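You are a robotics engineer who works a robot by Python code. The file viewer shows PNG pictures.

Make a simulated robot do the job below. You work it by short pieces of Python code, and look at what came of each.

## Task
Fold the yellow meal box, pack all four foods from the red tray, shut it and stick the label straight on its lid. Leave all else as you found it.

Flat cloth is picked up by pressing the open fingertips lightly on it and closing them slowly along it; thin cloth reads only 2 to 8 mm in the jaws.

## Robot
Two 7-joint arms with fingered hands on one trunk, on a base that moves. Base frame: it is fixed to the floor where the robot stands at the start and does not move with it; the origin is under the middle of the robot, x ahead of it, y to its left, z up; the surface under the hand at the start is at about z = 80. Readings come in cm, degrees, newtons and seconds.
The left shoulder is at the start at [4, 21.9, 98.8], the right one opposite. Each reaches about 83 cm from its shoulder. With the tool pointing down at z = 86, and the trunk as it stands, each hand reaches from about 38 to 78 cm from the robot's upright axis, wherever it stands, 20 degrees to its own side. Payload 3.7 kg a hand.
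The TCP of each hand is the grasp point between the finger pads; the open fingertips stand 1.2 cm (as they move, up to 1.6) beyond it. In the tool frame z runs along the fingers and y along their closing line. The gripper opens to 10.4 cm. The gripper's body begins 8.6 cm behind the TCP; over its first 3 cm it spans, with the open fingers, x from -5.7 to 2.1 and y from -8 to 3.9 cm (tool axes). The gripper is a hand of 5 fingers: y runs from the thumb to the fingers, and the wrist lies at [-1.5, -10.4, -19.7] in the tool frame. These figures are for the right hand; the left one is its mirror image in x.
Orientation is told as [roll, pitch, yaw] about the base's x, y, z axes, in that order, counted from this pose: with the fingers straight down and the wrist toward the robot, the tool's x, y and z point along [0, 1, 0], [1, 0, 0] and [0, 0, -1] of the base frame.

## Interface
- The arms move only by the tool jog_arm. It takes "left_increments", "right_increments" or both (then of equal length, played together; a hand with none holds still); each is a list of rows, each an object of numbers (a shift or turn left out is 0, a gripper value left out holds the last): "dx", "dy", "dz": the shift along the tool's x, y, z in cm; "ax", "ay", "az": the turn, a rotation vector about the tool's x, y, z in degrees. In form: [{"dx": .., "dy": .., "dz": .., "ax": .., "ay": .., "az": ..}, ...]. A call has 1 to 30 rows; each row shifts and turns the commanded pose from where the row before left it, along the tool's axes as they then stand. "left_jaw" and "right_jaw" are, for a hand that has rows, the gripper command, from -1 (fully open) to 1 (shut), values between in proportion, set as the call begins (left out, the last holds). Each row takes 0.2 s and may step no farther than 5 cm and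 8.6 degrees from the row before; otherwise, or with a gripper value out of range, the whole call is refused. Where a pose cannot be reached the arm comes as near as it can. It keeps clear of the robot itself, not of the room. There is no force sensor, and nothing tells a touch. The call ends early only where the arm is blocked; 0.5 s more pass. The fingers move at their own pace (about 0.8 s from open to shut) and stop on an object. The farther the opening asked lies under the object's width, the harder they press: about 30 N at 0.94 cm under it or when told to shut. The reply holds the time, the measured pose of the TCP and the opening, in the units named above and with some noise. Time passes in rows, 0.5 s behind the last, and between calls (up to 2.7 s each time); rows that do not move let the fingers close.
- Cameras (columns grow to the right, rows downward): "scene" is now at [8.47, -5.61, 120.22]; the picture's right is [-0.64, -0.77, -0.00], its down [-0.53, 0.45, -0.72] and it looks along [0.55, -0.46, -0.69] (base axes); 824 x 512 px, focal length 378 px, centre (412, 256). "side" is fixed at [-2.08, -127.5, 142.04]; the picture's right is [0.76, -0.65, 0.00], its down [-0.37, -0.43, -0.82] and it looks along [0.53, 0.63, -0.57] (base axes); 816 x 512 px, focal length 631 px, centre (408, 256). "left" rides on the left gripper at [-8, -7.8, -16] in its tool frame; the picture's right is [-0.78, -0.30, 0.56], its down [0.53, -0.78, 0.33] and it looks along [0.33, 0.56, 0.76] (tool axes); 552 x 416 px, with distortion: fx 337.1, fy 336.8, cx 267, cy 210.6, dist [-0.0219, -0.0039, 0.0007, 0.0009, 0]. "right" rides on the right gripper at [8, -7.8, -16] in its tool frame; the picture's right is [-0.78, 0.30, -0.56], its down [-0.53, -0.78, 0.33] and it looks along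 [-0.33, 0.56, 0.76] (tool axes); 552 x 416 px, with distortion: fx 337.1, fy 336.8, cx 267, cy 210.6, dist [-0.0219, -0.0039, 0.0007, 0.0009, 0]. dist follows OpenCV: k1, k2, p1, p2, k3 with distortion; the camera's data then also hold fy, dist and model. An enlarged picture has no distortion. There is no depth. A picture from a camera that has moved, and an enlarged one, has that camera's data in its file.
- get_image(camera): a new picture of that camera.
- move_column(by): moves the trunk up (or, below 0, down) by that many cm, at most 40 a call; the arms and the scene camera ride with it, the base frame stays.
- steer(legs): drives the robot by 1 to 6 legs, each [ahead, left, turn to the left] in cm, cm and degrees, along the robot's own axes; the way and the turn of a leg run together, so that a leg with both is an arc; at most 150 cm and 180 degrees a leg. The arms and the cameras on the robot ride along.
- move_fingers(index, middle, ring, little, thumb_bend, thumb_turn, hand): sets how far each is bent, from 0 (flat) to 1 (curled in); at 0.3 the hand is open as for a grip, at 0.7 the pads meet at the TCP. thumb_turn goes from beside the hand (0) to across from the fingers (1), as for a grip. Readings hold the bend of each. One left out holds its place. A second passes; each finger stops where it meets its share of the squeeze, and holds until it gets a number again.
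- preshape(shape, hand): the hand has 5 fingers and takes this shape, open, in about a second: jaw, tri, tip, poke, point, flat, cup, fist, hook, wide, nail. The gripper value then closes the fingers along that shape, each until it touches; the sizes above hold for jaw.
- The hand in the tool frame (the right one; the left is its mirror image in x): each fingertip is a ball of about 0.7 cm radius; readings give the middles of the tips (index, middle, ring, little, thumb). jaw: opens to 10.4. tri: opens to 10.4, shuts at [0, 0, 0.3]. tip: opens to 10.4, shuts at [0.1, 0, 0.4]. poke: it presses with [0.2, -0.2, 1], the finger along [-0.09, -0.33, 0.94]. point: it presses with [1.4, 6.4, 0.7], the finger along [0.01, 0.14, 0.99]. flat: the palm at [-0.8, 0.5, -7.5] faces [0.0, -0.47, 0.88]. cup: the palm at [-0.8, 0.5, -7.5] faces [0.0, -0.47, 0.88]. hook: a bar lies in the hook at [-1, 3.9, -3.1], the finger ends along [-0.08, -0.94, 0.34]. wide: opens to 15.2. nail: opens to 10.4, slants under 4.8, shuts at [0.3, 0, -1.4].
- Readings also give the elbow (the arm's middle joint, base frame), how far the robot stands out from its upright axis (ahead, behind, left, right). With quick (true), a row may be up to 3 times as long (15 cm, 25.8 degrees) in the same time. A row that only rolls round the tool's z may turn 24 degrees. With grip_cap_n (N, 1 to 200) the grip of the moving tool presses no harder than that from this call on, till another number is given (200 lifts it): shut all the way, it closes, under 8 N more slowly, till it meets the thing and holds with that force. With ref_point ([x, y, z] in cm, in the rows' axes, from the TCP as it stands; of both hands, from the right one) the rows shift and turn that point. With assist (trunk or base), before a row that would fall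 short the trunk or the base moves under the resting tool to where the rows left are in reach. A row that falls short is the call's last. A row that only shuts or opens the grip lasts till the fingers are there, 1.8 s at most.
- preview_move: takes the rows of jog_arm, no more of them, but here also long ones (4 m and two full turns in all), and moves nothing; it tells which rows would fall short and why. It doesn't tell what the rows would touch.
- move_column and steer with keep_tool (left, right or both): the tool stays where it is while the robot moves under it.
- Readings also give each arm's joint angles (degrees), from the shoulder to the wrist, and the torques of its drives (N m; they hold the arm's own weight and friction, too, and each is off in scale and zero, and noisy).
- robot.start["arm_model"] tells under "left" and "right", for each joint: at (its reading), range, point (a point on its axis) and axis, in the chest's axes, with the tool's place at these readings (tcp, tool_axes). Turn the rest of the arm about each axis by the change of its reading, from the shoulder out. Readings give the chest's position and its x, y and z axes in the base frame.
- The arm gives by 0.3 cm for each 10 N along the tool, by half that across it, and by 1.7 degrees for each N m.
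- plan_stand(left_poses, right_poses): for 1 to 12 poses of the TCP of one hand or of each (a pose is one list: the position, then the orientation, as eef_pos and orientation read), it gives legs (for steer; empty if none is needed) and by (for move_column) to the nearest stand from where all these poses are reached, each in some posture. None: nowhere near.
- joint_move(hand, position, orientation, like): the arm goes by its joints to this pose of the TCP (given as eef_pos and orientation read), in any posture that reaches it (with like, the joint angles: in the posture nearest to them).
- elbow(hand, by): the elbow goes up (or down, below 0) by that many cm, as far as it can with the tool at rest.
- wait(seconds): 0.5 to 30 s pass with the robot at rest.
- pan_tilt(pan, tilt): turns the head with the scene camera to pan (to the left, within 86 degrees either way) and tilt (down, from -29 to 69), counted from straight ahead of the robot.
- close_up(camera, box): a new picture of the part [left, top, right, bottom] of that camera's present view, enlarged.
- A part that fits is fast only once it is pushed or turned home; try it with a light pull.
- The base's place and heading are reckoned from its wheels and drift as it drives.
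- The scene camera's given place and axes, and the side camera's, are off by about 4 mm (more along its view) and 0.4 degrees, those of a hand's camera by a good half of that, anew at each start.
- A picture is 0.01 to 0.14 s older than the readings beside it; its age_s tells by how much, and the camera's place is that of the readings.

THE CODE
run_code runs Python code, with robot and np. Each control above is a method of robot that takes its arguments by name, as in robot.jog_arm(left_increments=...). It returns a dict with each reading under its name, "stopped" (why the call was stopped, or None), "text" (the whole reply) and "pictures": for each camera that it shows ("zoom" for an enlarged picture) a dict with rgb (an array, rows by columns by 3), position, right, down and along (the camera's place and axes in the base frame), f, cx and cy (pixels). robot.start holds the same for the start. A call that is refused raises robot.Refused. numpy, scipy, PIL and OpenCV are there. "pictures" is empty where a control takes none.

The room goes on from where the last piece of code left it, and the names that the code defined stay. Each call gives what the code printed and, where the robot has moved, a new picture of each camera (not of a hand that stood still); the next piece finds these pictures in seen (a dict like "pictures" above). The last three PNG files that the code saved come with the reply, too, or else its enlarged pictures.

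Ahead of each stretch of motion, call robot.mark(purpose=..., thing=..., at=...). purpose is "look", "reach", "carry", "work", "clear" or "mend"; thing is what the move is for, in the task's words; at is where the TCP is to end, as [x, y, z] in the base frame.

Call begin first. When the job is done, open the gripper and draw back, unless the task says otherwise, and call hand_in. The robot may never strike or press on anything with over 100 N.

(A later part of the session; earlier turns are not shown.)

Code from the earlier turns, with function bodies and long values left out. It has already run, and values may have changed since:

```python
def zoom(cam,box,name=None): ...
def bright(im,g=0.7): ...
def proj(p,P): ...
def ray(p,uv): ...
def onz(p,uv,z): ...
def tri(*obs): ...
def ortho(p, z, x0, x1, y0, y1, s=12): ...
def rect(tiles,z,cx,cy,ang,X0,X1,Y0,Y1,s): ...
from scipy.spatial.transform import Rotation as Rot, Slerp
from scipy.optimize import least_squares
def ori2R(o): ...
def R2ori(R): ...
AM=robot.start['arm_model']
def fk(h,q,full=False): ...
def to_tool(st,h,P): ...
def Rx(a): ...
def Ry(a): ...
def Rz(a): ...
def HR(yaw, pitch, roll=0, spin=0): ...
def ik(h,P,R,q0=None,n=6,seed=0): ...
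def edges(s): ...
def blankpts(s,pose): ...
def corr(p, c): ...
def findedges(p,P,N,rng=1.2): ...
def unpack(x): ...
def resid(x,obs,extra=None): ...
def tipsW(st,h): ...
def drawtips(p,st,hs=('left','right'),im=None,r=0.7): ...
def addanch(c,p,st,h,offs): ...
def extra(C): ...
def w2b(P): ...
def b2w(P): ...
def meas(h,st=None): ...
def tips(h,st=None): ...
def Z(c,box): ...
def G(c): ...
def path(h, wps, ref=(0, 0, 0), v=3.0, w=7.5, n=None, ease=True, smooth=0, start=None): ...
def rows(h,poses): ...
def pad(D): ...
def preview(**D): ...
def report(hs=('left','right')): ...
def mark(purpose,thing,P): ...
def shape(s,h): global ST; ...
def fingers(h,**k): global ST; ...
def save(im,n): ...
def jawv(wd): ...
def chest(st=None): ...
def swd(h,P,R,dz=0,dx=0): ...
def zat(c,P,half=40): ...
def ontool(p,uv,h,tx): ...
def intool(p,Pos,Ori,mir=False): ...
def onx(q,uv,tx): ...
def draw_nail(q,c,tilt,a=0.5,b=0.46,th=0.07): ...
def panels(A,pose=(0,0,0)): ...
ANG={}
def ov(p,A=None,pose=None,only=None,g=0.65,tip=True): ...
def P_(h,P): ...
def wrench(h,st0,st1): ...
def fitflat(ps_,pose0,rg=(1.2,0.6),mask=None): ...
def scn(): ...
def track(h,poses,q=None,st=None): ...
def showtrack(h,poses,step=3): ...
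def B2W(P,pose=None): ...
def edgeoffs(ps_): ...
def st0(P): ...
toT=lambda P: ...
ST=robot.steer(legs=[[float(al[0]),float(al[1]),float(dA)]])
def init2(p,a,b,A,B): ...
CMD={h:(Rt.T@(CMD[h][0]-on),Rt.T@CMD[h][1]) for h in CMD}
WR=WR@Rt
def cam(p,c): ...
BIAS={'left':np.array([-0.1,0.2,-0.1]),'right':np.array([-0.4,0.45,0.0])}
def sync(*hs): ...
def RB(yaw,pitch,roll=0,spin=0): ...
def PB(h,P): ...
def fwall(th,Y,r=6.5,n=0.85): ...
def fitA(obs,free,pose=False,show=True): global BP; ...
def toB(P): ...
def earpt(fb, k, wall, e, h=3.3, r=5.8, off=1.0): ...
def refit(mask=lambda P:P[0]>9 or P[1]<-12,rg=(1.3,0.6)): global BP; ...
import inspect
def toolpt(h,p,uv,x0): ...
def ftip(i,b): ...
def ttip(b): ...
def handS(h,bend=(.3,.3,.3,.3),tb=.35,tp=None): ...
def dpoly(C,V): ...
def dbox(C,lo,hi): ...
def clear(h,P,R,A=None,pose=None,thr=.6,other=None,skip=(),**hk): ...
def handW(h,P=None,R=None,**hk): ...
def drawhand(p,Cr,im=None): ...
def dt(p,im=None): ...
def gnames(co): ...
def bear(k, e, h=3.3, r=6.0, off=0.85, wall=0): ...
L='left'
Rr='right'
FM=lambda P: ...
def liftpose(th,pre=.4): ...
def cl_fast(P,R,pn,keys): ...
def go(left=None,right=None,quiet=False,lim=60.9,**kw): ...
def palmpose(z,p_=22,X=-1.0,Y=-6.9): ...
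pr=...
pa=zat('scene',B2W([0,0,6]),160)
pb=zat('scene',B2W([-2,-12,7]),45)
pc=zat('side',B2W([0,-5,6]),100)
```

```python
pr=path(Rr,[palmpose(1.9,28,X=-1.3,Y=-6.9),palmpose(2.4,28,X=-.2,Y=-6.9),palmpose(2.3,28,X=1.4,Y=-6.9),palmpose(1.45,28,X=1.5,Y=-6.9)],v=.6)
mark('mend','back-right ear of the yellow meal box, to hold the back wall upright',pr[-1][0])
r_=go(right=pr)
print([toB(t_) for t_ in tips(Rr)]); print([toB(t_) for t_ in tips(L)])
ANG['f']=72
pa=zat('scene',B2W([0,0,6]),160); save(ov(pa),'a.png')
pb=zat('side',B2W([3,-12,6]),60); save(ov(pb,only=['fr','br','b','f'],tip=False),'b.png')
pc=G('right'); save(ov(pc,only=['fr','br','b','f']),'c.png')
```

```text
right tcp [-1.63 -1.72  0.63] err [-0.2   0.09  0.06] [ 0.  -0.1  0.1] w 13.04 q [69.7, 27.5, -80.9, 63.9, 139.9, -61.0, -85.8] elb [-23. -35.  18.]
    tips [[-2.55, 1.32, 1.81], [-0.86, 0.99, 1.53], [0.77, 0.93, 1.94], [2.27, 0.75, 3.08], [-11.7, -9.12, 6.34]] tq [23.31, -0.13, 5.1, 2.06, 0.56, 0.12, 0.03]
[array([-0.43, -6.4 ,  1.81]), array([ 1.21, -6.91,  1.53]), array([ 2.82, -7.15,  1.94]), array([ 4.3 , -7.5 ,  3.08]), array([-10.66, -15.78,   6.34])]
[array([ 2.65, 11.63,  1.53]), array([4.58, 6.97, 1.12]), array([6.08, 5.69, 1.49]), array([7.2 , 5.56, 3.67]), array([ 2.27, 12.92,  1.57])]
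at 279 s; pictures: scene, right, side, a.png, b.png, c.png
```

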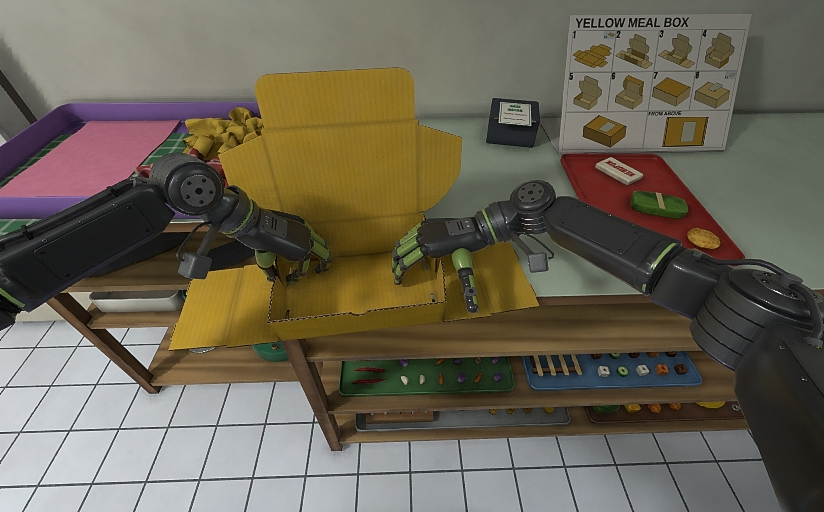

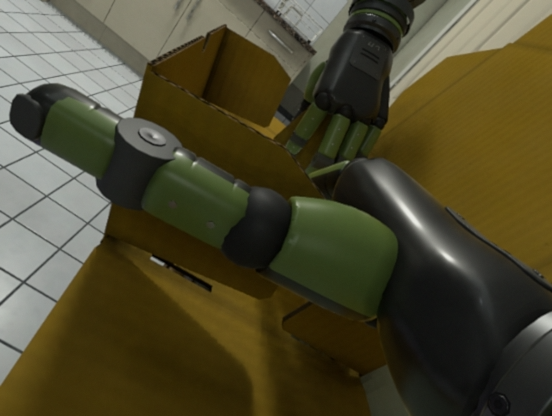

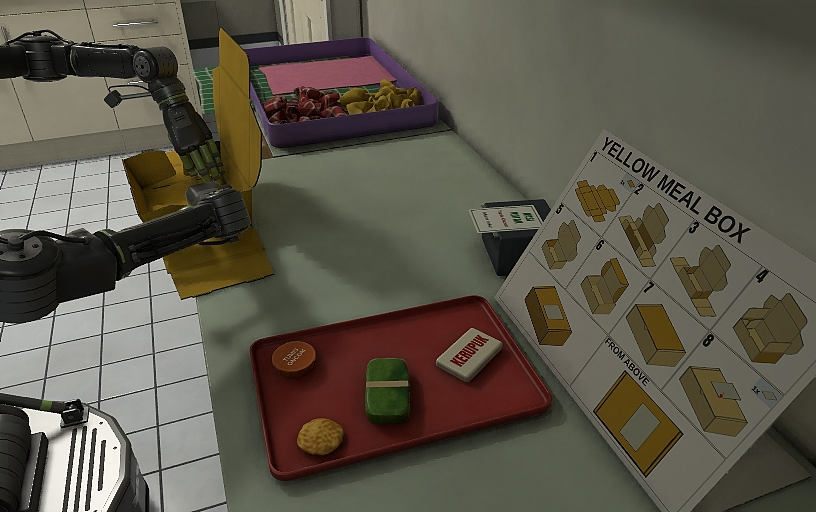

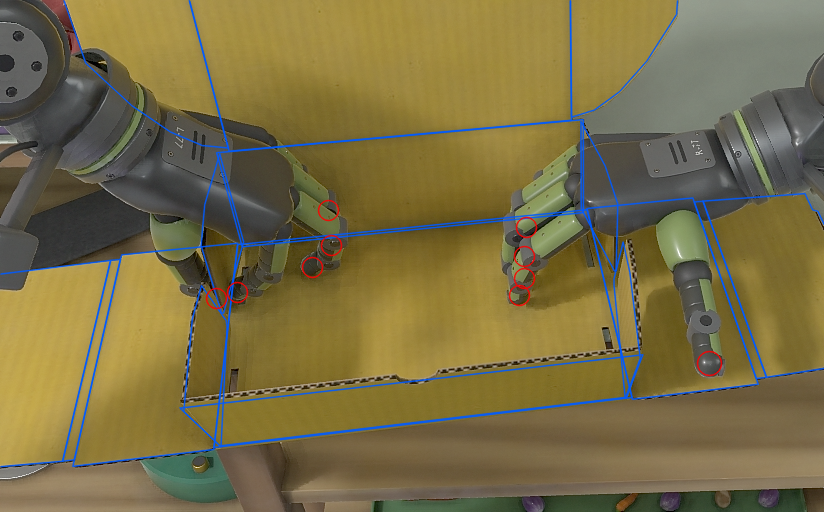

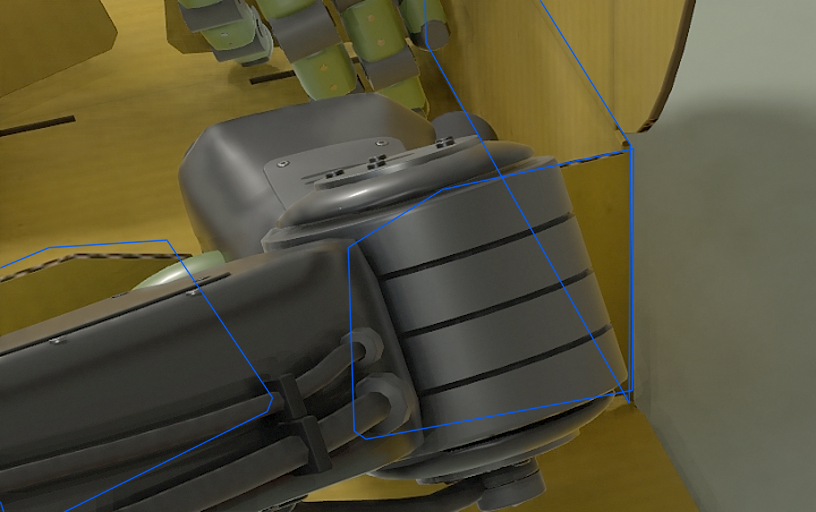

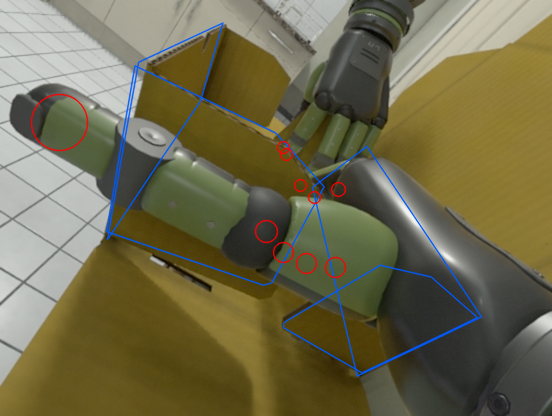

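```python
ANG['f']=75
BIAS[Rr]=np.array([-.1,.1,0.])
pr=path(Rr,[palmpose(1.1,28,X=1.25,Y=-6.9)],n=2)
mark('work','back-right ear of the yellow meal box, to hold the back wall upright',pr[-1][0])
r_=go(right=pr)
r_=fingers(L,index=.62,thumb_bend=.52)
report()
pa=zat('scene',B2W([0,0,8]),180); save(ov(pa),'a.png')
pb=zat('side',B2W([3,-5,10]),130); save(ov(pb),'b.png')
```

```text
right tcp [-1.76 -1.7   0.35] err [-0.22  0.09  0.13] [-0.1 -0.6  0. ] w 13.04 q [69.4, 27.6, -80.8, 64.4, 139.6, -60.5, -86.0] elb [-23. -35.  18.]
    tips [[-2.68, 1.34, 1.52], [-0.99, 1.01, 1.25], [0.63, 0.95, 1.67], [2.13, 0.77, 2.83], [-11.88, -9.07, 5.99]] tq [20.66, 0.17, 3.55, 2.01, 0.19, -0.15, 0.21]
left [0.63, 0.39, 0.3, 0.3, 0.5, 0.94] [[-0.94, 1.64, 0.49], [0.96, 4.67, 0.29], [2.72, 5.96, -0.06], [4.29, 5.74, -1.93], [-1.2, -3.23, 0.17]]
left tcp [-0.65 19.74  1.9 ] err [ 0.33 -0.2   1.02] [-1.8 -1.1  0.1] w 3.26 q [70.9, 49.6, -71.7, 93.6, 88.1, -65.6, -46.6] elb [-27.  45.  21.]
    tips [[-1.25, 18.14, 0.96], [0.93, 15.3, 1.1], [2.73, 14.13, 1.62], [3.84, 14.14, 3.81], [-2.18, 22.82, 1.98]] tq [3.65, 1.36, -0.35, 1.07, -0.07, -1.68, 0.18]
right tcp [-1.78 -1.66  0.35] err [-0.25  0.13  0.13] [-0.2 -0.6  0.2] w 13.04 q [69.4, 27.6, -80.8, 64.4, 139.6, -60.5, -86.0] elb [-23. -35.  18.]
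    tips [[-2.71, 1.38, 1.51], [-1.02, 1.06, 1.25], [0.6, 1.0, 1.67], [2.1, 0.82, 2.82], [-11.88, -9.04, 6.01]] tq [20.55, 0.58, 3.67, 1.97, 0.32, -0.08, 0.15]
at 281 s; pictures: scene, left, side, a.png, b.png
```

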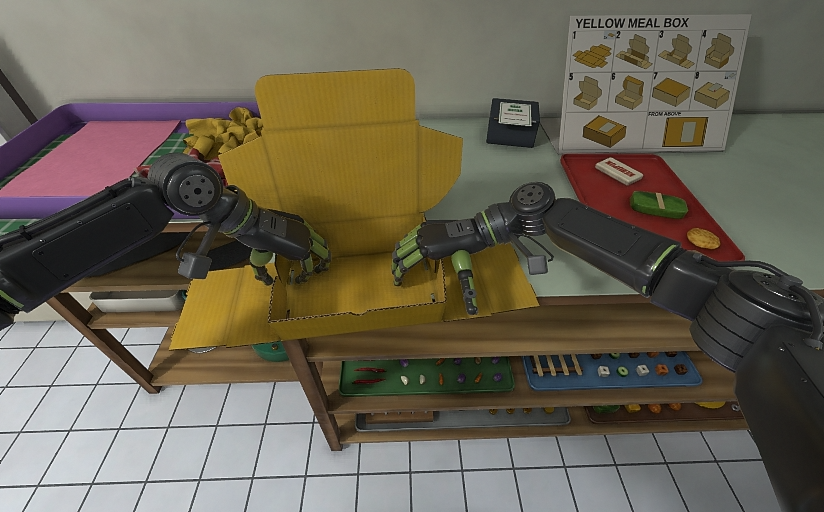

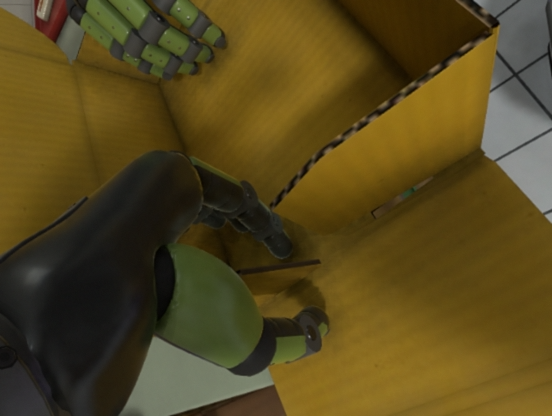

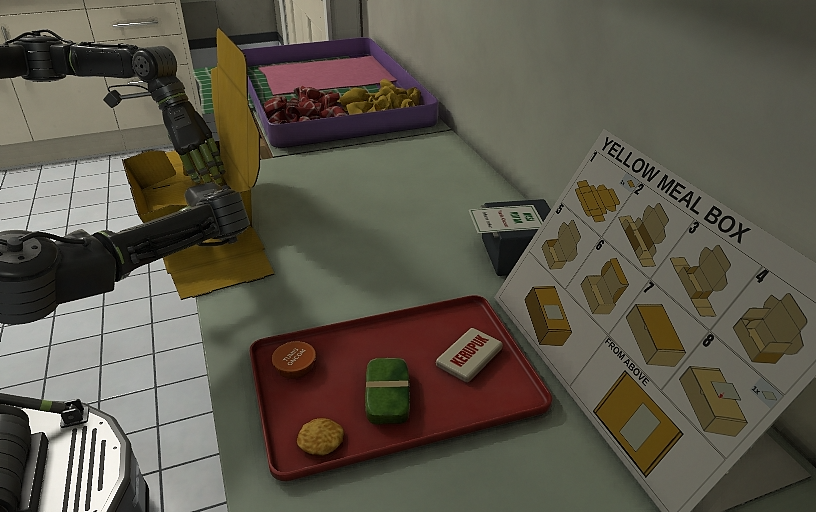

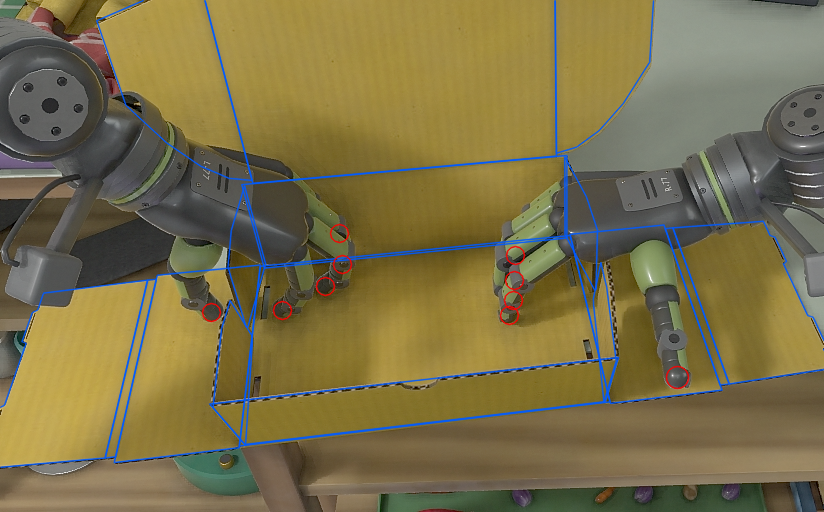

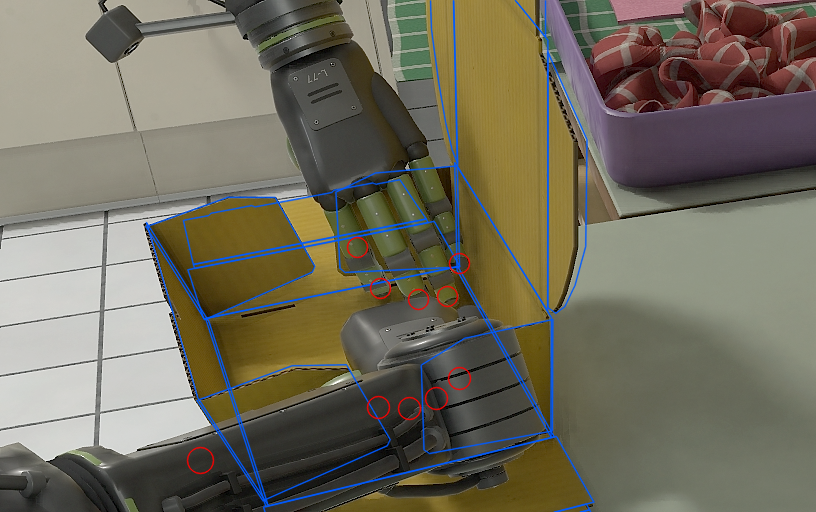

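```python
from scipy.optimize import brentq
def chainpts(th,ph,rt,d):
    a=np.radians(th); b=np.radians(th+ph/2); c=np.radians(th+ph)
    H0=np.array([0,.14]); d1=np.array([np.cos(a),np.sin(a)]); m1=np.array([np.sin(a),-np.cos(a)])
    T_=H0+rt*d1+.85*m1; H2=H0+7.85*d1+.65*np.array([np.cos(b),np.sin(b)])
    d2=np.array([np.cos(c),np.sin(c)]); m2=np.array([np.sin(c),-np.cos(c)]); o_=H2+.85*m2-T_
    rho=-(o_@d2)+np.sqrt(max((o_@d2)**2-o_@o_+d*d,0)); return T_,H2+.85*m2+rho*d2,rho
def rollpose(h,th,ph,psi,X,rt=5.5,skew=0,Tt=None,Ft=None,out=0.):
    k=1 if h=='left' else -1
    Tt=np.array([0,-.8,.3]) if Tt is None else Tt; Ft=np.array([-.5*k,5.9,.3]) if Ft is None else Ft
    d=np.linalg.norm(Ft-Tt); T_,F_,rho=chainpts(th,ph,rt,d*np.cos(np.radians(skew)))
    Tb=np.array([X,k*(12.35+T_[0]+out),T_[1]]); u=(F_-T_)/np.linalg.norm(F_-T_)
    y0=np.array([0,k*u[0],u[1]]); n0=np.array([0,-k*u[1],u[0]]); ex=np.array([1.,0,0]); s_=np.radians(skew); p_=np.radians(psi)
    y1=y0*np.cos(s_)+ex*np.sin(s_); e1=ex*np.cos(s_)-y0*np.sin(s_); z1=e1*np.cos(p_)+n0*np.sin(p_)
    Mw=np.column_stack([np.cross(y1,z1),y1,z1]); yt=(Ft-Tt)/d; zt=np.array([0,0,1.])-yt*yt[2]; zt/=np.linalg.norm(zt)
    Mt=np.column_stack([np.cross(yt,zt),yt,zt]); Rb=RB(0,0)@HR(0,0).T; R_=Rb@Mw@Mt.T
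    return B2W(Tb)-R_@Tt,R_,rho
def setchain(A,h,th,ph):
    s_='l' if h=='left' else 'r'; A['s'+s_]=th; A['o'+s_]=ph/2; A['i'+s_]=ph/2; return A
A0=dict(ANG); A0.update(f=88,b=88,lid=0,bl=88,fl=92); oR=handW(Rr)
seq=[(0,0,20,-3.5,25),(15,0,24,-3.4,24),(30,0,28,-3.2,22),(45,0,33,-3,19),(60,0,38,-2.8,15),(75,0,44,-2.6,10),(88,0,50,-2.4,5),(90,30,55,-2.2,2),(90,60,60,-2,0),(90,90,65,-1.7,0),(90,110,68,-1.4,0),(90,125,70,-1.2,0)]
ps_=[]
for th,ph,psi,X_,sk in seq:
    P_i,R_i,rho=rollpose(L,th,ph,psi,X_,skew=sk); ps_.append((P_i,R_i)); setchain(A0,L,th,ph)
    print(th,ph,round(rho,1),round(swd(L,P_i,R_i),1),clear(L,P_i,R_i,A0,other=oR,thr=.45,bend=(.3,.3,.3,.3),tb=.7))
tr=path(L,[(B2W([1,14,11]),RB(-85,0,15)),(B2W([-12,21,10]),RB(-50,45,0)),(ps_[0][0]+np.array([-7,0,-1]),ps_[0][1]),ps_[0]]+ps_[1:],v=3,w=7)
showtrack(L,tr,3)
```

```text
0 0 3.1 41.2 {'sl:thumb1': 0.35, 'sl:thumb': 0.2, 'sl:thumbtip': 0.12, 'il:index': 0.29, 'il:indextip': 0.06}
15 0 3.1 41.4 {'sl:thumb': 0.24, 'sl:thumbtip': 0.12, 'il:index': 0.36, 'il:indextip': 0.06}
30 0 3.2 41.5 {'sl:thumb': 0.27, 'sl:thumbtip': 0.11, 'il:index': 0.43, 'il:indextip': 0.06}
45 0 3.4 41.8 {'sl:thumb': 0.32, 'sl:thumbtip': 0.11, 'il:indextip': 0.07}
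60 0 3.5 42.2 {'sl:thumb': 0.36, 'sl:thumbtip': 0.1, 'il:indextip': 0.07}
75 0 3.6 42.8 {'sl:thumb': 0.41, 'sl:thumbtip': 0.09, 'il:indextip': 0.08}
88 0 3.7 43.3 {'sl:thumbtip': 0.09, 'il:indextip': 0.09}
90 30 3.5 41.9 {'sl:thumbtip': 0.08, 'il:indextip': 0.1}
90 60 3.6 40.4 {'sl:thumbtip': 0.08, 'il:indextip': 0.11}
90 90 4.3 38.3 {'sl:thumbtip': 0.09, 'il:indextip': 0.12}
90 110 5.1 37.2 {'sl:thumbtip': 0.11, 'il:indextip': 0.12}
90 125 5.9 37.0 {'sl:thumb': 0.34, 'sl:thumbtip': 0.13, 'il:indextip': 0.13}
0 [ 71.  51. -72.  95.  88. -66. -45.] elb [-27.  46.  21.] wr [-5. 27. 23.] e 0.0 swd 44.1
3 [ 74.  60. -65. 104.  97. -66. -42.] elb [-31.  49.  24.] wr [-9. 31. 30.] e 0.0 swd 40.8
6 [ 60.  81. -60. 118. 109. -40. -43.] elb [-41.  54.  25.] wr [-17.  37.  26.] e 0.0 swd 34.8
9 [ 63.  99. -81. 128. 164. -16. -96.] elb [-51.  55.  29.] wr [-26.  42.  21.] e 0.9 swd 30.4
12 [ 120.  119. -141.  130.  164.  -22.  -98.] elb [-60.  52.  19.] wr [-32.  43.  14.] e 0.2 swd 29.6
15 [ 135.  136. -147.  126.  164.  -26.  -94.] elb [-63.  46.  11.] wr [-33.  44.  11.] e 7.0 swd 31.9
18 [ 141.  147. -147.  123.  163.  -28.  -90.] elb [-63.  42.   6.] wr [-34.  45.   8.] e 12.1 swd 34.3
21 [ 146.  147. -147.  123.  164.  -27.  -92.] elb [-61.  42.   5.] wr [-33.  45.  10.] e 19.7 swd 36.4
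24 [ 151.  147. -147.  125.  164.  -25.  -97.] elb [-59.  41.   4.] wr [-31.  44.  11.] e 29.3 swd 38.0
27 [ 156.  147. -147.  124.  164.  -28. -108.] elb [-57.  41.   3.] wr [-30.  44.  13.] e 41.0 swd 39.1
30 [ 167.  147. -147.  116.  164.  -41. -137.] elb [-53.  41.   2.] wr [-26.  47.  14.] e 54.4 swd 41.0
33 [ 167.  147. -147.  127.  164.  -25. -124.] elb [-53.  41.   2.] wr [-28.  43.  17.] e 44.0 swd 41.4
36 [ 166.  147. -147.  123.  164.  -25. -121.] elb [-53.  41.   2.] wr [-27.  44.  16.] e 35.7 swd 41.8
39 [ 165.  147. -147.  119.  164.  -31. -120.] elb [-54.  41.   2.] wr [-27.  46.  14.] e 29.6 swd 42.4
42 [ 164.  147. -147.  114.  164.  -40. -119.] elb [-54.  41.   2.] wr [-27.  48.  12.] e 26.0 swd 43.1
45 [ 169.  147. -147.  110.  142.  -46. -103.] elb [-52.  41.   2.] wr [-25.  49.  12.] e 21.5 swd 42.3
48 [ 170.  147. -147.  110.  117.  -56.  -84.] elb [-51.  41.   2.] wr [-25.  49.  13.] e 16.1 swd 40.6
51 [ 170.  138. -147.  115.  101.  -58.  -69.] elb [-51.  45.   5.] wr [-25.  48.  18.] e 16.9 swd 38.6
54 [ 119.   66. -140.  113.  157.  -16.  -97.] elb [-35.  51.  33.] wr [-14.  35.  21.] e 0.0 swd 37.2
57 [ 133.   49. -147.  114.  134.  -15.  -65.] elb [-31.  46.  41.] wr [-12.  28.  28.] e 6.5 swd 37.0
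57 [ 133.   49. -147.  114.  134.  -15.  -65.] elb [-31.  46.  41.] wr [-12.  28.  28.] e 6.5 swd 37.0
at 281 s; pictures: none, as the robot has not moved
```

```python
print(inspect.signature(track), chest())
def toC(P,R):
    c,A_=chest(); return A_.T@(P-c),A_.T@R
Pc,Rc=toC(*meas(L)); print(Pc,fk(L,ST['left_joint angles'])[0]); print(Rc-fk(L,ST['left_joint angles'])[1])
def fkW(h,q):
    c,A_=chest(); P_i,R_i,J_,ax_=fk(h,q,True); return c+A_@P_i,A_@R_i,c+J_@A_.T
def ikW(h,P,R,q0,wq=.02,mid=0.0):
    Pc,Rc=toC(P,R); lo,hi=np.array(AM[h]['range']).T; q0=np.clip(np.array(q0,float),lo+.5,hi-.5)
    def f(q):
        p_,r_=fk(h,q)[:2]; return np.concatenate([p_-Pc,np.degrees(Rot.from_matrix(r_@Rc.T).as_rotvec())*.3,(q-q0)*wq*.1,mid*np.maximum(0,abs(q-(lo+hi)/2)-((hi-lo)/2-25))*.01])
    o_=least_squares(f,q0,bounds=(lo,hi)); return o_.x,np.linalg.norm(o_.fun[:6])
def trackW(h,poses,q0,step=1,show=True):
    q=np.array(q0,float); out=[]
    for i,(P_i,R_i) in enumerate(poses):
        q,e_=ikW(h,P_i,R_i,q,mid=.5); out.append(q)
        if show and (i%step==0 or i==len(poses)-1): J_=fkW(h,q)[2]; print(i,np.round(q),'elb',np.round(J_[3]),'wr',np.round(J_[5]),'e',round(e_,2))
    return out
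q_=np.array(ST['left_joint angles']); qf=q_+np.array([0,0,0,0,-180,0,180]); qf[5]*=-1
qs=trackW(L,ps_[::-1],qf)
```

```text
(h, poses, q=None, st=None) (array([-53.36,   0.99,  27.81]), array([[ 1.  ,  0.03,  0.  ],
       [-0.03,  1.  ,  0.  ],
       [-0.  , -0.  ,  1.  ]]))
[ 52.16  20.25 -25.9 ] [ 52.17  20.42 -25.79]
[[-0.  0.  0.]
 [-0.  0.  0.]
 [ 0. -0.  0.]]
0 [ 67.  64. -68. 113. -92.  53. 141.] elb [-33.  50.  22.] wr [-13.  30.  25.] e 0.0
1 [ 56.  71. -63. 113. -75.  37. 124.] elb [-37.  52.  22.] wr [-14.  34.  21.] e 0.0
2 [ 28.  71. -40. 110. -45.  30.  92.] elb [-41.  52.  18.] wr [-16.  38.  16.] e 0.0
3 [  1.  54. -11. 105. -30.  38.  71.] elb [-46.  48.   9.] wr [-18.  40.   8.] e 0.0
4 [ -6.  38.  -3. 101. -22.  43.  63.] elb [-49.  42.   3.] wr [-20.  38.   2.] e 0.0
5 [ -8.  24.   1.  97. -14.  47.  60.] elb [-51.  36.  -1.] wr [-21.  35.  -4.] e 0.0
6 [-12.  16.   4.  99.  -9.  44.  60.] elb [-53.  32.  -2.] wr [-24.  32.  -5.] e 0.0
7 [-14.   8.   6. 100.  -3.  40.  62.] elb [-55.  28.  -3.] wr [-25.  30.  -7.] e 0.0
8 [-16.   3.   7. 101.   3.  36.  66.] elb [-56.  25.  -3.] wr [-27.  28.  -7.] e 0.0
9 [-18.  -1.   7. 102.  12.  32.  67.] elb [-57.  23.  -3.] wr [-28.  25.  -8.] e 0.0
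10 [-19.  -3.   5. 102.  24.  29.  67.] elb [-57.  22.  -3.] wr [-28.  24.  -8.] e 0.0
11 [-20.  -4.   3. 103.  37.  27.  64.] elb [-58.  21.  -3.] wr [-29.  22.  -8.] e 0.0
at 281 s; pictures: none, as the robot has not moved
```

```python
BIAS[Rr]=np.array([-.2,.1,0.])
pr=path(Rr,[palmpose(1.05,29.3,X=.75,Y=-6.75),palmpose(.95,30.5,X=.25,Y=-6.6),palmpose(.15,30.5,X=.2,Y=-6.6)],n=5,ease=False)
Pc_,Rc_=CMD[L]
pl=[(Pc_,Rc_)]*4+path(L,[(PB(L,[2.6,12,4.5]),RB(-90,-8,15)),(PB(L,[1.3,12.3,10.5]),RB(-87,-3,16)),(PB(L,[-5,17,14.5]),RB(-78,8,14)),(PB(L,[-11,22,14]),RB(-68,18,10))],v=2.6,w=6)
A0=dict(ANG); A0.update(b=88,lid=1)
for P_i,R_i in pl[4:]: print(toB(P_i),clear(L,P_i+BIAS[L],R_i,A0,tp=ST['left_fingertips'],thr=.5))
mark('work','back wall of the yellow meal box',pr[-1][0])
r_=go(left=pl,right=pr)
print([toB(t_) for t_ in tips(Rr)])
ANG['b']=89; ANG['lid']=0
refit(mask=FM,rg=(1.5,.8))
pa=zat('scene',B2W([0,0,8]),180); save(ov(pa),'a.png')
pb=zat('side',B2W([3,-2,12]),150); save(ov(pb),'b.png')
```

```text
[ 2.93 11.91  2.06] {'base:indextip': -0.04, 'base:middletip': 0.05, 'b:little': 0.48, 'b:littletip': 0.39, 'table:indextip': 0.38, 'table:middletip': 0.47}
[ 2.46 11.86  4.43] {}
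[ 1.95 11.97  6.78] {}
[ 1.44 12.09  9.13] {}
[ 0.44 12.68 10.97] {}
[-1.29 13.97 12.06] {}
[-3.01 15.25 13.15] {}
[-4.73 16.54 14.25] {}
[-6.54 18.01 14.4 ] {}
[-8.39 19.55 14.25] {}
[-10.24  21.09  14.1 ] {}
[-11.16  21.86  14.02] {}
left tcp [-16.19  28.24  14.14] err [0.11 0.   0.12] [-0.3 -0.2 -0.3] w 3.48 q [64.4, 100.9, -63.3, 127.5, 128.4, -40.5, -54.3] elb [-51.  55.  30.]
    tips [[-15.9, 26.31, 14.23], [-13.15, 24.51, 15.53], [-11.47, 24.37, 16.52], [-10.75, 25.66, 18.48], [-18.21, 30.52, 12.72]] tq [3.63, 4.31, 5.98, -0.46, 0.4, 0.66, 0.22]
right tcp [-2.62 -1.5  -0.07] err [-0.1   0.06  0.77] [-0.3 -1.3 -0. ] w 13.04 q [67.1, 28.7, -79.1, 66.0, 140.2, -59.9, -87.9] elb [-24. -35.  17.]
    tips [[-3.55, 1.49, 1.21], [-1.86, 1.17, 0.95], [-0.24, 1.09, 1.38], [1.25, 0.86, 2.54], [-12.78, -9.09, 5.19]] tq [13.62, 0.66, 1.04, 0.84, -0.82, -0.05, 0.34]
[array([-1.41, -6.12,  1.21]), array([ 0.24, -6.62,  0.95]), array([ 1.84, -6.88,  1.38]), array([ 3.29, -7.27,  2.54]), array([-11.74, -15.64,   5.19])]
fit [-2.84  7.73  6.22] 55 0.022000000000000002
at 285 s; pictures: scene, right, left, side, a.png, b.png
```

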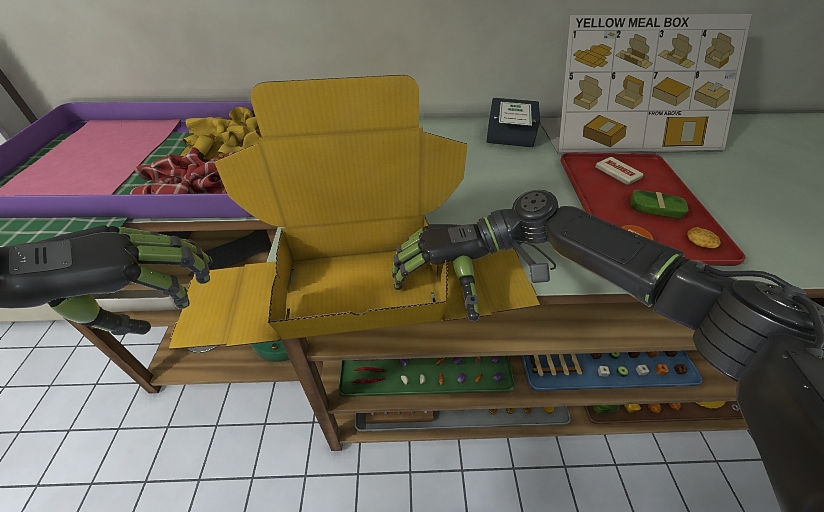

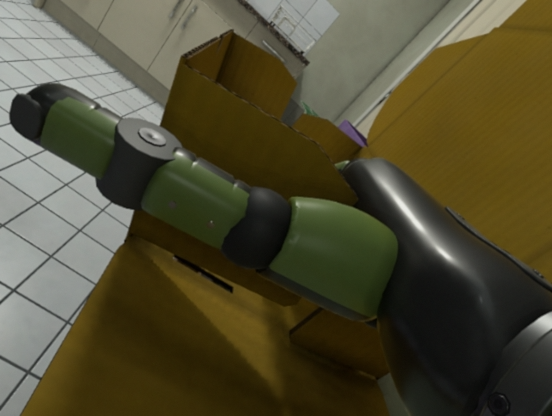

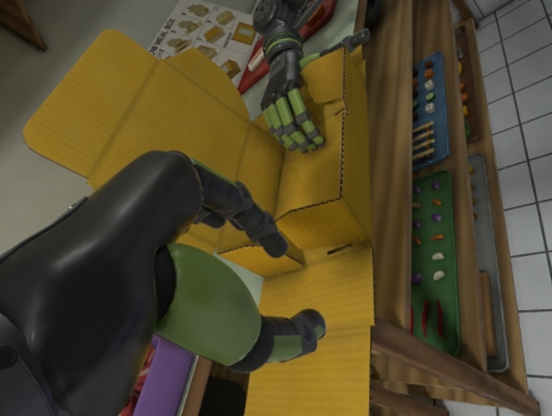

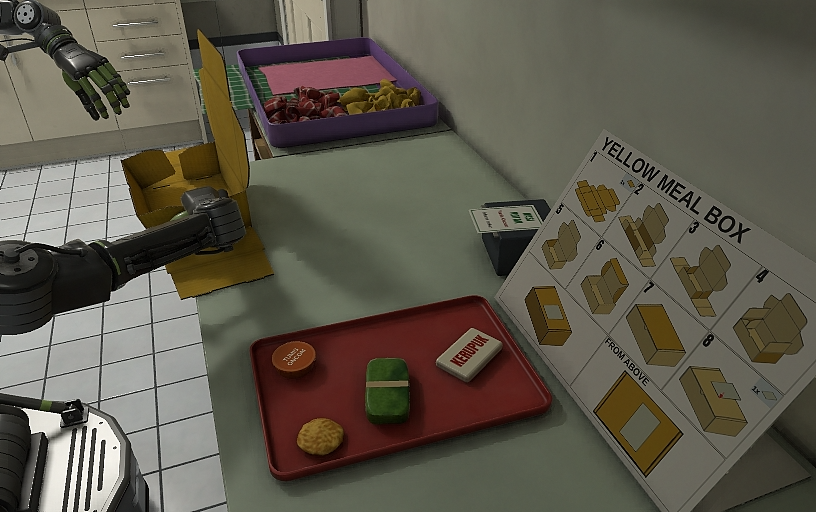

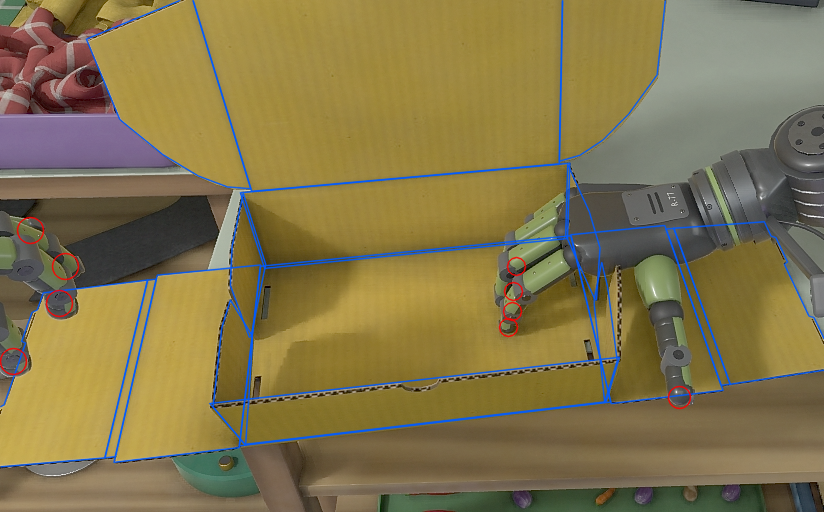

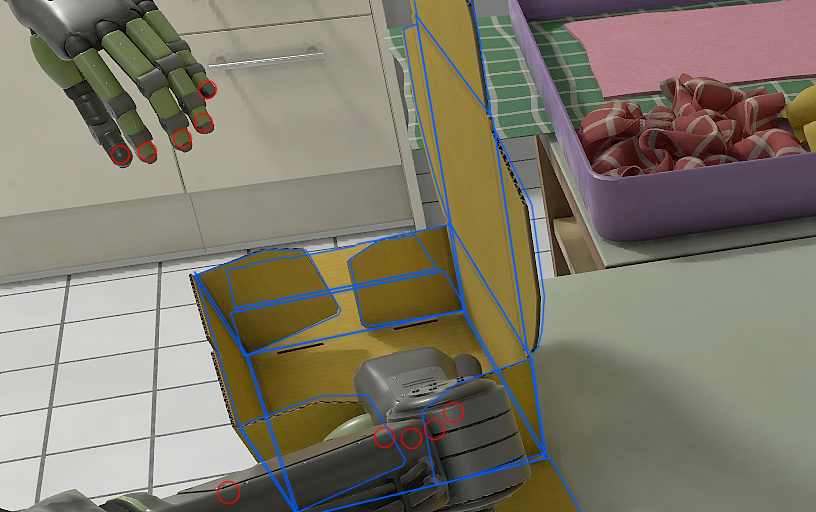

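```python
A0=dict(ANG); A0.update(bl=86); oR=handW(Rr)
P0_,R0_,_=rollpose(L,0,0,22,-3.5,skew=25)
Rb=RB(0,0)@HR(0,0).T
for back,dn in ((8.5,1.5),(11,1)):
    Ppre=P0_+Rb@np.array([-back,1.5,-dn]); qT,e_=ikW(L,Ppre,R0_,[0,30,-25,108,40,35,60],mid=.5); print('target',np.round(qT),e_,fkW(L,qT)[2][3])
    qS=np.array(ST['left_joint angles'])
    for t_ in np.linspace(0,1,11):
        P_i,R_i,J_=fkW(L,qS*(1-t_)+qT*t_); print(round(t_,1),toB(P_i),'elb',np.round(J_[3]),clear(L,P_i,R_i,A0,thr=4,bend=(.3,.3,.3,.3),tb=.7))
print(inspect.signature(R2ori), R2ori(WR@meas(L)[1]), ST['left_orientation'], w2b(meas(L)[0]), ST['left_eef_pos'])
```

```text
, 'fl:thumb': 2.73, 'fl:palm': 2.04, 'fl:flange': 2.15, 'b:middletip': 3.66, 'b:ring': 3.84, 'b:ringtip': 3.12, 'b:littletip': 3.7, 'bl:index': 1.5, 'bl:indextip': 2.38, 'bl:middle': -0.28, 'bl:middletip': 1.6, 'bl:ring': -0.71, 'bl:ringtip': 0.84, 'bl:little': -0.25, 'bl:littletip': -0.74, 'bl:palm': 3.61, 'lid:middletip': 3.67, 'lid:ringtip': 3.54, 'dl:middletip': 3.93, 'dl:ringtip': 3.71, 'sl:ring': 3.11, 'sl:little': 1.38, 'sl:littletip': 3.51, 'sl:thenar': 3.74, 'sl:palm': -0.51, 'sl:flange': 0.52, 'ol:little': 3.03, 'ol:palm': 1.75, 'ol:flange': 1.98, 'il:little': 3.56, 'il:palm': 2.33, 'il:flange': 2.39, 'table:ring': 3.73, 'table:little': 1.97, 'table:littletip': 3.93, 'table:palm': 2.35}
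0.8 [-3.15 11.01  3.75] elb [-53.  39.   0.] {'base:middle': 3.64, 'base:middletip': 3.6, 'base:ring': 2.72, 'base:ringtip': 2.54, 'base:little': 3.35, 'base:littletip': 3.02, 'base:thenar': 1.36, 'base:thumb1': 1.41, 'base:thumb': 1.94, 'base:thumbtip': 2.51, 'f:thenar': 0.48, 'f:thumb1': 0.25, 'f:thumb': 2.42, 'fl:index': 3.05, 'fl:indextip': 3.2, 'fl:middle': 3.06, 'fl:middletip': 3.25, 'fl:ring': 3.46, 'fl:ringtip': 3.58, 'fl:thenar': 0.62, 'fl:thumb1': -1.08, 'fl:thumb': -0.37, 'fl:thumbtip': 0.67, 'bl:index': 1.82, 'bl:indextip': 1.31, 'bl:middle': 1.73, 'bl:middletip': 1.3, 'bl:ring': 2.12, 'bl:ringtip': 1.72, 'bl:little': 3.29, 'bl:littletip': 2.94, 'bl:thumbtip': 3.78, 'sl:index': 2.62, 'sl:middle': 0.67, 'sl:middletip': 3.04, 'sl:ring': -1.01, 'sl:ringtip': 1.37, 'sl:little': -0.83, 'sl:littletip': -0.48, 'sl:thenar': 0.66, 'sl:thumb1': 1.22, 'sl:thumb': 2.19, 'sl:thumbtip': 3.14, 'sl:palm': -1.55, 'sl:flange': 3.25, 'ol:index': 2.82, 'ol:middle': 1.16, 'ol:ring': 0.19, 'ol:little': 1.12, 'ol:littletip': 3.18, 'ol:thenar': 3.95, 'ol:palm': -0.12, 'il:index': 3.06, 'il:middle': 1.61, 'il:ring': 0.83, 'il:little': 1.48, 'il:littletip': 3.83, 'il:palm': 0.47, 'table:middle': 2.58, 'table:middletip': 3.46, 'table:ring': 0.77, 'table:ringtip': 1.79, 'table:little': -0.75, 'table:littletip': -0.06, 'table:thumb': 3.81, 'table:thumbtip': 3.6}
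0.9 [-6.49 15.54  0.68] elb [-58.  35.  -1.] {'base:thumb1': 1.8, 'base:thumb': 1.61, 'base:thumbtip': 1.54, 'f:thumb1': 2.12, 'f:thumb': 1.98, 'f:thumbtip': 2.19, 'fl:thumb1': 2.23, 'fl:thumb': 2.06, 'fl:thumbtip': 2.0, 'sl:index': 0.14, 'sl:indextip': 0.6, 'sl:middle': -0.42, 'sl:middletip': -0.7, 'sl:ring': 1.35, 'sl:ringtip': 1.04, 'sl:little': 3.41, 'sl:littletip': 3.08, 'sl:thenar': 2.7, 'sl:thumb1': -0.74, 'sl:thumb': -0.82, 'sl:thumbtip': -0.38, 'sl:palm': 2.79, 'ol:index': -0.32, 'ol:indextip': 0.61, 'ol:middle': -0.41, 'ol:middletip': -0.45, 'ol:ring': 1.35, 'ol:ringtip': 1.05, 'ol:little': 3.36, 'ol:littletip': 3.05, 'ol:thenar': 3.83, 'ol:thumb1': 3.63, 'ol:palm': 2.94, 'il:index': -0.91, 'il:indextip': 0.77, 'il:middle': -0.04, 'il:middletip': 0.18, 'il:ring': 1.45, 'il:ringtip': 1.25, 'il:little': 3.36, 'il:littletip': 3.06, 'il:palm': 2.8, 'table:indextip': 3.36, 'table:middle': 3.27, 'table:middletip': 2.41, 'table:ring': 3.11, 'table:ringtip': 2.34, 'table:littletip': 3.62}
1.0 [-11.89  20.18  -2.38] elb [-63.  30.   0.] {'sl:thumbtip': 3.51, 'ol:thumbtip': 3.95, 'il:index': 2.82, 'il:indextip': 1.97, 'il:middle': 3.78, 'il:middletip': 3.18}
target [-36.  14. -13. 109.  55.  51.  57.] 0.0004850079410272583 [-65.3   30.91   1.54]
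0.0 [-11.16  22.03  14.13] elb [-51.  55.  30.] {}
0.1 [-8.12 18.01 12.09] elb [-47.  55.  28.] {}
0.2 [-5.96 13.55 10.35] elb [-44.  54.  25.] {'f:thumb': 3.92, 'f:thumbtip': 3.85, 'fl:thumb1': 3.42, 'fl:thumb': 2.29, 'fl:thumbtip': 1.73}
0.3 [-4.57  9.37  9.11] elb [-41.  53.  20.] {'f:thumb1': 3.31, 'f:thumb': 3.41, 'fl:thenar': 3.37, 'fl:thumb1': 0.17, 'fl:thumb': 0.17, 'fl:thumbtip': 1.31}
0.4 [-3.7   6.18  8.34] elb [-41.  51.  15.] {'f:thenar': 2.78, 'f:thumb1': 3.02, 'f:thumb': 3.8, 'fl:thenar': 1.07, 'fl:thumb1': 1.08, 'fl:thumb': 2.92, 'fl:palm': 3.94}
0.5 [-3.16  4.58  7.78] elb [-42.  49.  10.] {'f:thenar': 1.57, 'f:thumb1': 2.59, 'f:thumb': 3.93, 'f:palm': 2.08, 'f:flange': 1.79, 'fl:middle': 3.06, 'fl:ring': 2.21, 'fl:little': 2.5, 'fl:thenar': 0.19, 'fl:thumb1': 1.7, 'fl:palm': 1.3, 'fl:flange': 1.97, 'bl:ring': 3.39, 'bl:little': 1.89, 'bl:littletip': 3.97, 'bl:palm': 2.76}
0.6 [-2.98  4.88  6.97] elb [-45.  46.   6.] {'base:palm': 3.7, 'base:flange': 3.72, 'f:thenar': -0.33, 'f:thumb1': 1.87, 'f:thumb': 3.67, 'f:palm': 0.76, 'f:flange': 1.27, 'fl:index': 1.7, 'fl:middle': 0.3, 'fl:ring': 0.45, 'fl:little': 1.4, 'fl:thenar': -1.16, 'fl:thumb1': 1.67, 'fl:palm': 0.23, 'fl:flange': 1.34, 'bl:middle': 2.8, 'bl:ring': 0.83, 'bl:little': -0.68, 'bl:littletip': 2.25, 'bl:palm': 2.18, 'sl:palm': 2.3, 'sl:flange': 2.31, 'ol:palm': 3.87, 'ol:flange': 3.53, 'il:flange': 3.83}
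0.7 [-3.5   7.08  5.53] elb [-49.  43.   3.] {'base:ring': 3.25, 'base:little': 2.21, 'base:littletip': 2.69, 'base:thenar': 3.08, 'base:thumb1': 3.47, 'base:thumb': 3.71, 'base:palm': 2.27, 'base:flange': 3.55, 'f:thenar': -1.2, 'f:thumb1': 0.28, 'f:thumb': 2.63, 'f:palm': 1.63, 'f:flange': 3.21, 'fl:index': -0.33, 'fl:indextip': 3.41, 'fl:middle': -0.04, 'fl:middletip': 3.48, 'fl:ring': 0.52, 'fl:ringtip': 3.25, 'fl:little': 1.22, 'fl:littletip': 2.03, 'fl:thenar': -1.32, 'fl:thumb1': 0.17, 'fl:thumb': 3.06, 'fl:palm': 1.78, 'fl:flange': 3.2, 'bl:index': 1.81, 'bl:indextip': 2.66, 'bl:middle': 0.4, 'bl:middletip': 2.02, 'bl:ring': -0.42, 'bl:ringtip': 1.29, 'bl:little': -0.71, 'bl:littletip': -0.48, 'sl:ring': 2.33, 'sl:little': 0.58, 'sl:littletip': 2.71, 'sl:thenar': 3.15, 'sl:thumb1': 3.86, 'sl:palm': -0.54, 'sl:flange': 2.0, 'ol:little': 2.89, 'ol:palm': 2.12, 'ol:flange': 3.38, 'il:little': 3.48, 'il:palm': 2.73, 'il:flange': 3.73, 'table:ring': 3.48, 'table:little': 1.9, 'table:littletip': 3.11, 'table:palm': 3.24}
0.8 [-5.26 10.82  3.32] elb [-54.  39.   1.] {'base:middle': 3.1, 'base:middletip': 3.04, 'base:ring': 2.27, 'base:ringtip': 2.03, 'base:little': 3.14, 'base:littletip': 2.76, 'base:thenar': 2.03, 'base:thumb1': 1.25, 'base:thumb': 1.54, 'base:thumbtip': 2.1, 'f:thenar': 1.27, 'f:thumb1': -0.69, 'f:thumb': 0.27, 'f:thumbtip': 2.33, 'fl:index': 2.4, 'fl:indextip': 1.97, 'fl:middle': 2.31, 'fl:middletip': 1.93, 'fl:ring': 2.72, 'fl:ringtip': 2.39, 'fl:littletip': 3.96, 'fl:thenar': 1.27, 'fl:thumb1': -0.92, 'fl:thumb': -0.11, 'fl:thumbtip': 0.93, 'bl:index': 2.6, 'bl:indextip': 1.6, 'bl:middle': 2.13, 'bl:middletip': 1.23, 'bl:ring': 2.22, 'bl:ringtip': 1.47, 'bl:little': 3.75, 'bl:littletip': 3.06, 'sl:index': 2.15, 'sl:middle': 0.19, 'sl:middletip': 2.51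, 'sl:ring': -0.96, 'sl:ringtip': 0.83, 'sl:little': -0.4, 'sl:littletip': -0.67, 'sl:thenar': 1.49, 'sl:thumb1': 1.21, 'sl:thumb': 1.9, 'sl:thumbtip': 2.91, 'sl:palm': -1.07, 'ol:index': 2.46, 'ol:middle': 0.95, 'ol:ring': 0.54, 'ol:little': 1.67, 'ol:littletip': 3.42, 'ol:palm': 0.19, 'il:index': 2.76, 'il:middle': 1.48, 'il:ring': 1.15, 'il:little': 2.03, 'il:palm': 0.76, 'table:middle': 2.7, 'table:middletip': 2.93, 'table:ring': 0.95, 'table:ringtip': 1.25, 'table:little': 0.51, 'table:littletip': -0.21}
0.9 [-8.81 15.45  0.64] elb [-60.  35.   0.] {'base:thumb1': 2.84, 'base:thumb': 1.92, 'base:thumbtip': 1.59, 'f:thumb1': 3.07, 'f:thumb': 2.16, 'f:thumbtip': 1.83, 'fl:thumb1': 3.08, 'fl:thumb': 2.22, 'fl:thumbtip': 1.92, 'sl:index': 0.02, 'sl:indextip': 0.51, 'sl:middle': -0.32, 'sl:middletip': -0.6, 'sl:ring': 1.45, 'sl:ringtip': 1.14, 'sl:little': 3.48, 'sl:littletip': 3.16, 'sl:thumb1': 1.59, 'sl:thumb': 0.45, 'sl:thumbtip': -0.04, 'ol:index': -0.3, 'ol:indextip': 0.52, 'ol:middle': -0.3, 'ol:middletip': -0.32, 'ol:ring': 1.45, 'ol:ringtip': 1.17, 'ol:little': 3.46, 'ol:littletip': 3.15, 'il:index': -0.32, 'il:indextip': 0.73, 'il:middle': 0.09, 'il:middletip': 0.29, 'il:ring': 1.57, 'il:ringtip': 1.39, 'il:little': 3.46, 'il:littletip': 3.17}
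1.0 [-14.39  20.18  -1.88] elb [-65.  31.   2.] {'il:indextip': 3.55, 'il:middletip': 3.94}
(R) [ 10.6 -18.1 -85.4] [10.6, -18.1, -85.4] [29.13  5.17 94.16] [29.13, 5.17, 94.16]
at 285 s; pictures: none, as the robot has not moved
```

```python
def fingerpt(th,ph,rho):
    a=np.radians(th); b=np.radians(th+ph/2); c=np.radians(th+ph)
    return np.array([0,.14])+7.85*np.array([np.cos(a),np.sin(a)])+.65*np.array([np.cos(b),np.sin(b)])+rho*np.array([np.cos(c),np.sin(c)])+.85*np.array([np.sin(c),-np.cos(c)])
FT=np.array([1.1,5.9,.4])   # left middle tip, bend .3
def fpose(h,th,ph,rho,X,R_,Ft):
    k=1 if h=='left' else -1; F_=fingerpt(th,ph,rho); return B2W([X,k*(12.35+F_[0]),F_[1]])-R_@Ft,R_
A0=dict(ANG); A0.update(bl=86)
seq=[]
for th,ph,rho,yw,pt in ((0,0,4.6,-72,64),(15,10,4.6,-72,64),(30,21,4.5,-73,63),(45,32,4.4,-74,62),(60,43,4.3,-76,61),(72,52,4.1,-78,60),(81,58,3.9,-80,58)):
    seq.append((th,ph)+fpose(L,th,ph,rho,-.5,RB(yw,pt),FT))
FT2=np.array([0.3,5.9,.35])
for th,ph,psi,X_ in ((88,66,80,-1.7),(90,85,80,-1.4),(90,105,79,-1.1),(90,122,78,-.8)):
    P_i,R_i,rho=rollpose(L,th,ph,psi,X_,Ft=FT2); seq.append((th,ph,P_i,R_i))
for th,ph,P_i,R_i in seq:
    setchain(A0,L,th,ph); print(th,ph,toB(P_i),round(swd(L,P_i,R_i),1),clear(L,P_i,R_i,A0,other=oR,thr=.45,bend=(.3,.3,.3,.3),tb=.7))
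Rs=seq[0][3]; pre=[(PB(L,[-7,31,6]),RB(-70,40,4)),(PB(L,[-5.5,33.5,-5]),RB(-72,60)),(seq[0][2]+Rb@np.array([-1,3.0,-2.2]),Rs)]
tr=path(L,pre+[(a_[2],a_[3]) for a_ in seq],v=3,w=7)
setchain(A0,L,0,0)
for P_i,R_i in path(L,pre,v=3,w=7): print(toB(P_i),round(swd(L,P_i,R_i),1),clear(L,P_i,R_i,A0,thr=2,bend=(.3,.3,.3,.3),tb=.7))
qs=trackW(L,tr,ST['left_joint angles'],2)
```

```text
0 0 [-2.46 27.91 -5.84] 57.8 {'il:index': -0.43, 'il:indextip': 0.11, 'il:middle': -0.28, 'il:middletip': 0.15, 'il:ring': -0.35, 'il:ringtip': -0.12, 'il:little': 0.01, 'il:littletip': -0.68}
15 10 [-2.46 27.53 -1.56] 55.1 {'il:index': 0.21, 'il:indextip': -0.08, 'il:middle': 0.45, 'il:middletip': 0.15, 'il:ringtip': 0.26}
30 21 [-2.44 25.72  2.37] 52.3 {'il:indextip': -0.2, 'il:middletip': 0.15}
45 32 [-2.42 22.73  5.33] 49.5 {'il:indextip': -0.23, 'il:middletip': 0.15}
60 43 [-2.34 19.08  7.  ] 47.7 {'il:indextip': -0.16, 'il:middletip': 0.15}
72 52 [-2.26 16.09  7.21] 46.9 {'il:indextip': -0.04, 'il:middletip': 0.15}
81 58 [-2.19 14.19  6.91] 46.8 {'sl:thumbtip': 0.28, 'il:indextip': 0.05, 'il:middletip': 0.15}
88 66 [-1.79 13.14  6.42] 46.9 {'sl:thumbtip': 0.07, 'il:indextip': 0.04, 'il:middletip': 0.25}
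90 85 [-1.49 12.74  6.36] 44.7 {'sl:thumbtip': 0.08, 'il:indextip': 0.04, 'il:middletip': 0.25}
90 105 [-1.19 12.55  6.19] 42.6 {'sl:thumbtip': 0.1, 'il:indextip': 0.03, 'il:middletip': 0.26}
90 122 [-0.9  12.42  5.98] 41.3 {'sl:thumb': 0.38, 'sl:thumbtip': 0.13, 'il:indextip': 0.01, 'il:middletip': 0.27}
[-10.71  22.87  13.12] 31.7 {}
[-9.81 24.89 11.32] 34.7 {}
[-8.91 26.92  9.52] 38.0 {}
[-8.01 28.95  7.72] 41.6 {}
[-7.14 30.89  5.86] 45.3 {}
[-6.76 31.52  3.1 ] 48.1 {}
[-6.39 32.15  0.34] 51.1 {}
[-6.01 32.78 -2.42] 54.3 {'il:index': 1.75, 'il:indextip': 1.16, 'il:middle': 1.97, 'il:middletip': 1.26}
[-5.56 33.25 -5.12] 57.6 {'il:index': 1.37, 'il:indextip': 0.46, 'il:middle': 1.81, 'il:middletip': 0.89, 'il:ringtip': 1.81}
[-4.16 31.69 -7.07] 59.2 {'il:index': 1.4, 'il:indextip': 1.4, 'il:middle': 1.69, 'il:middletip': 1.54, 'il:ringtip': 1.65}
[-3.46 30.91 -8.04] 60.0 {}
0 [ 65. 101. -68. 125. 134. -39. -63.] elb [-52.  55.  30.] wr [-25.  44.  28.] e 0.0
2 [  92.  100. -104.  110.  156.  -47.  -92.] elb [-52.  55.  27.] wr [-23.  51.  21.] e 0.0
4 [ 131.  101. -147.   95.  164.  -58. -105.] elb [-51.  55.  23.] wr [-23.  56.  15.] e 1.05
6 [ 126.  105. -147.   96.  164.  -55. -109.] elb [-53.  54.  22.] wr [-26.  57.  11.] e 5.94
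8 [ 123.  106. -147.   97.  164.  -51. -112.] elb [-54.  54.  22.] wr [-27.  56.  10.] e 11.02
10 [ 120.  101. -147.  102.  164.  -41. -109.] elb [-51.  55.  24.] wr [-25.  53.  11.] e 13.32
12 [ 126.  104. -147.  104.  164.  -43. -105.] elb [-52.  54.  22.] wr [-25.  52.  13.] e 11.21
14 [ 131.  103. -147.  107.  164.  -42. -100.] elb [-51.  54.  22.] wr [-23.  50.  15.] e 9.36
16 [ 132.   97. -147.  113.  164.  -35.  -96.] elb [-49.  55.  24.] wr [-22.  46.  18.] e 8.98
18 [  26.   61.  -37.   88.  164.  -59. -103.] elb [-39.  50.  13.] wr [-11.  43.   9.] e 0.01
20 [ 25.  54. -24.  89. 140. -63. -91.] elb [-38.  48.  11.] wr [-10.  42.  12.] e 0.0
22 [ 33.  58. -31.  95. 127. -60. -80.] elb [-37.  49.  14.] wr [-9. 40. 17.] e 0.0
24 [ 43.  58. -39.  99. 112. -62. -66.] elb [-35.  49.  16.] wr [-9. 36. 21.] e 0.0
26 [ 52.  56. -45. 102.  98. -69. -54.] elb [-32.  48.  17.] wr [-9. 32. 24.] e 0.0
27 [ 54.  55. -47. 103.  95. -71. -51.] elb [-32.  48.  17.] wr [-8. 31. 25.] e 0.0
at 285 s; pictures: none, as the robot has not moved
```

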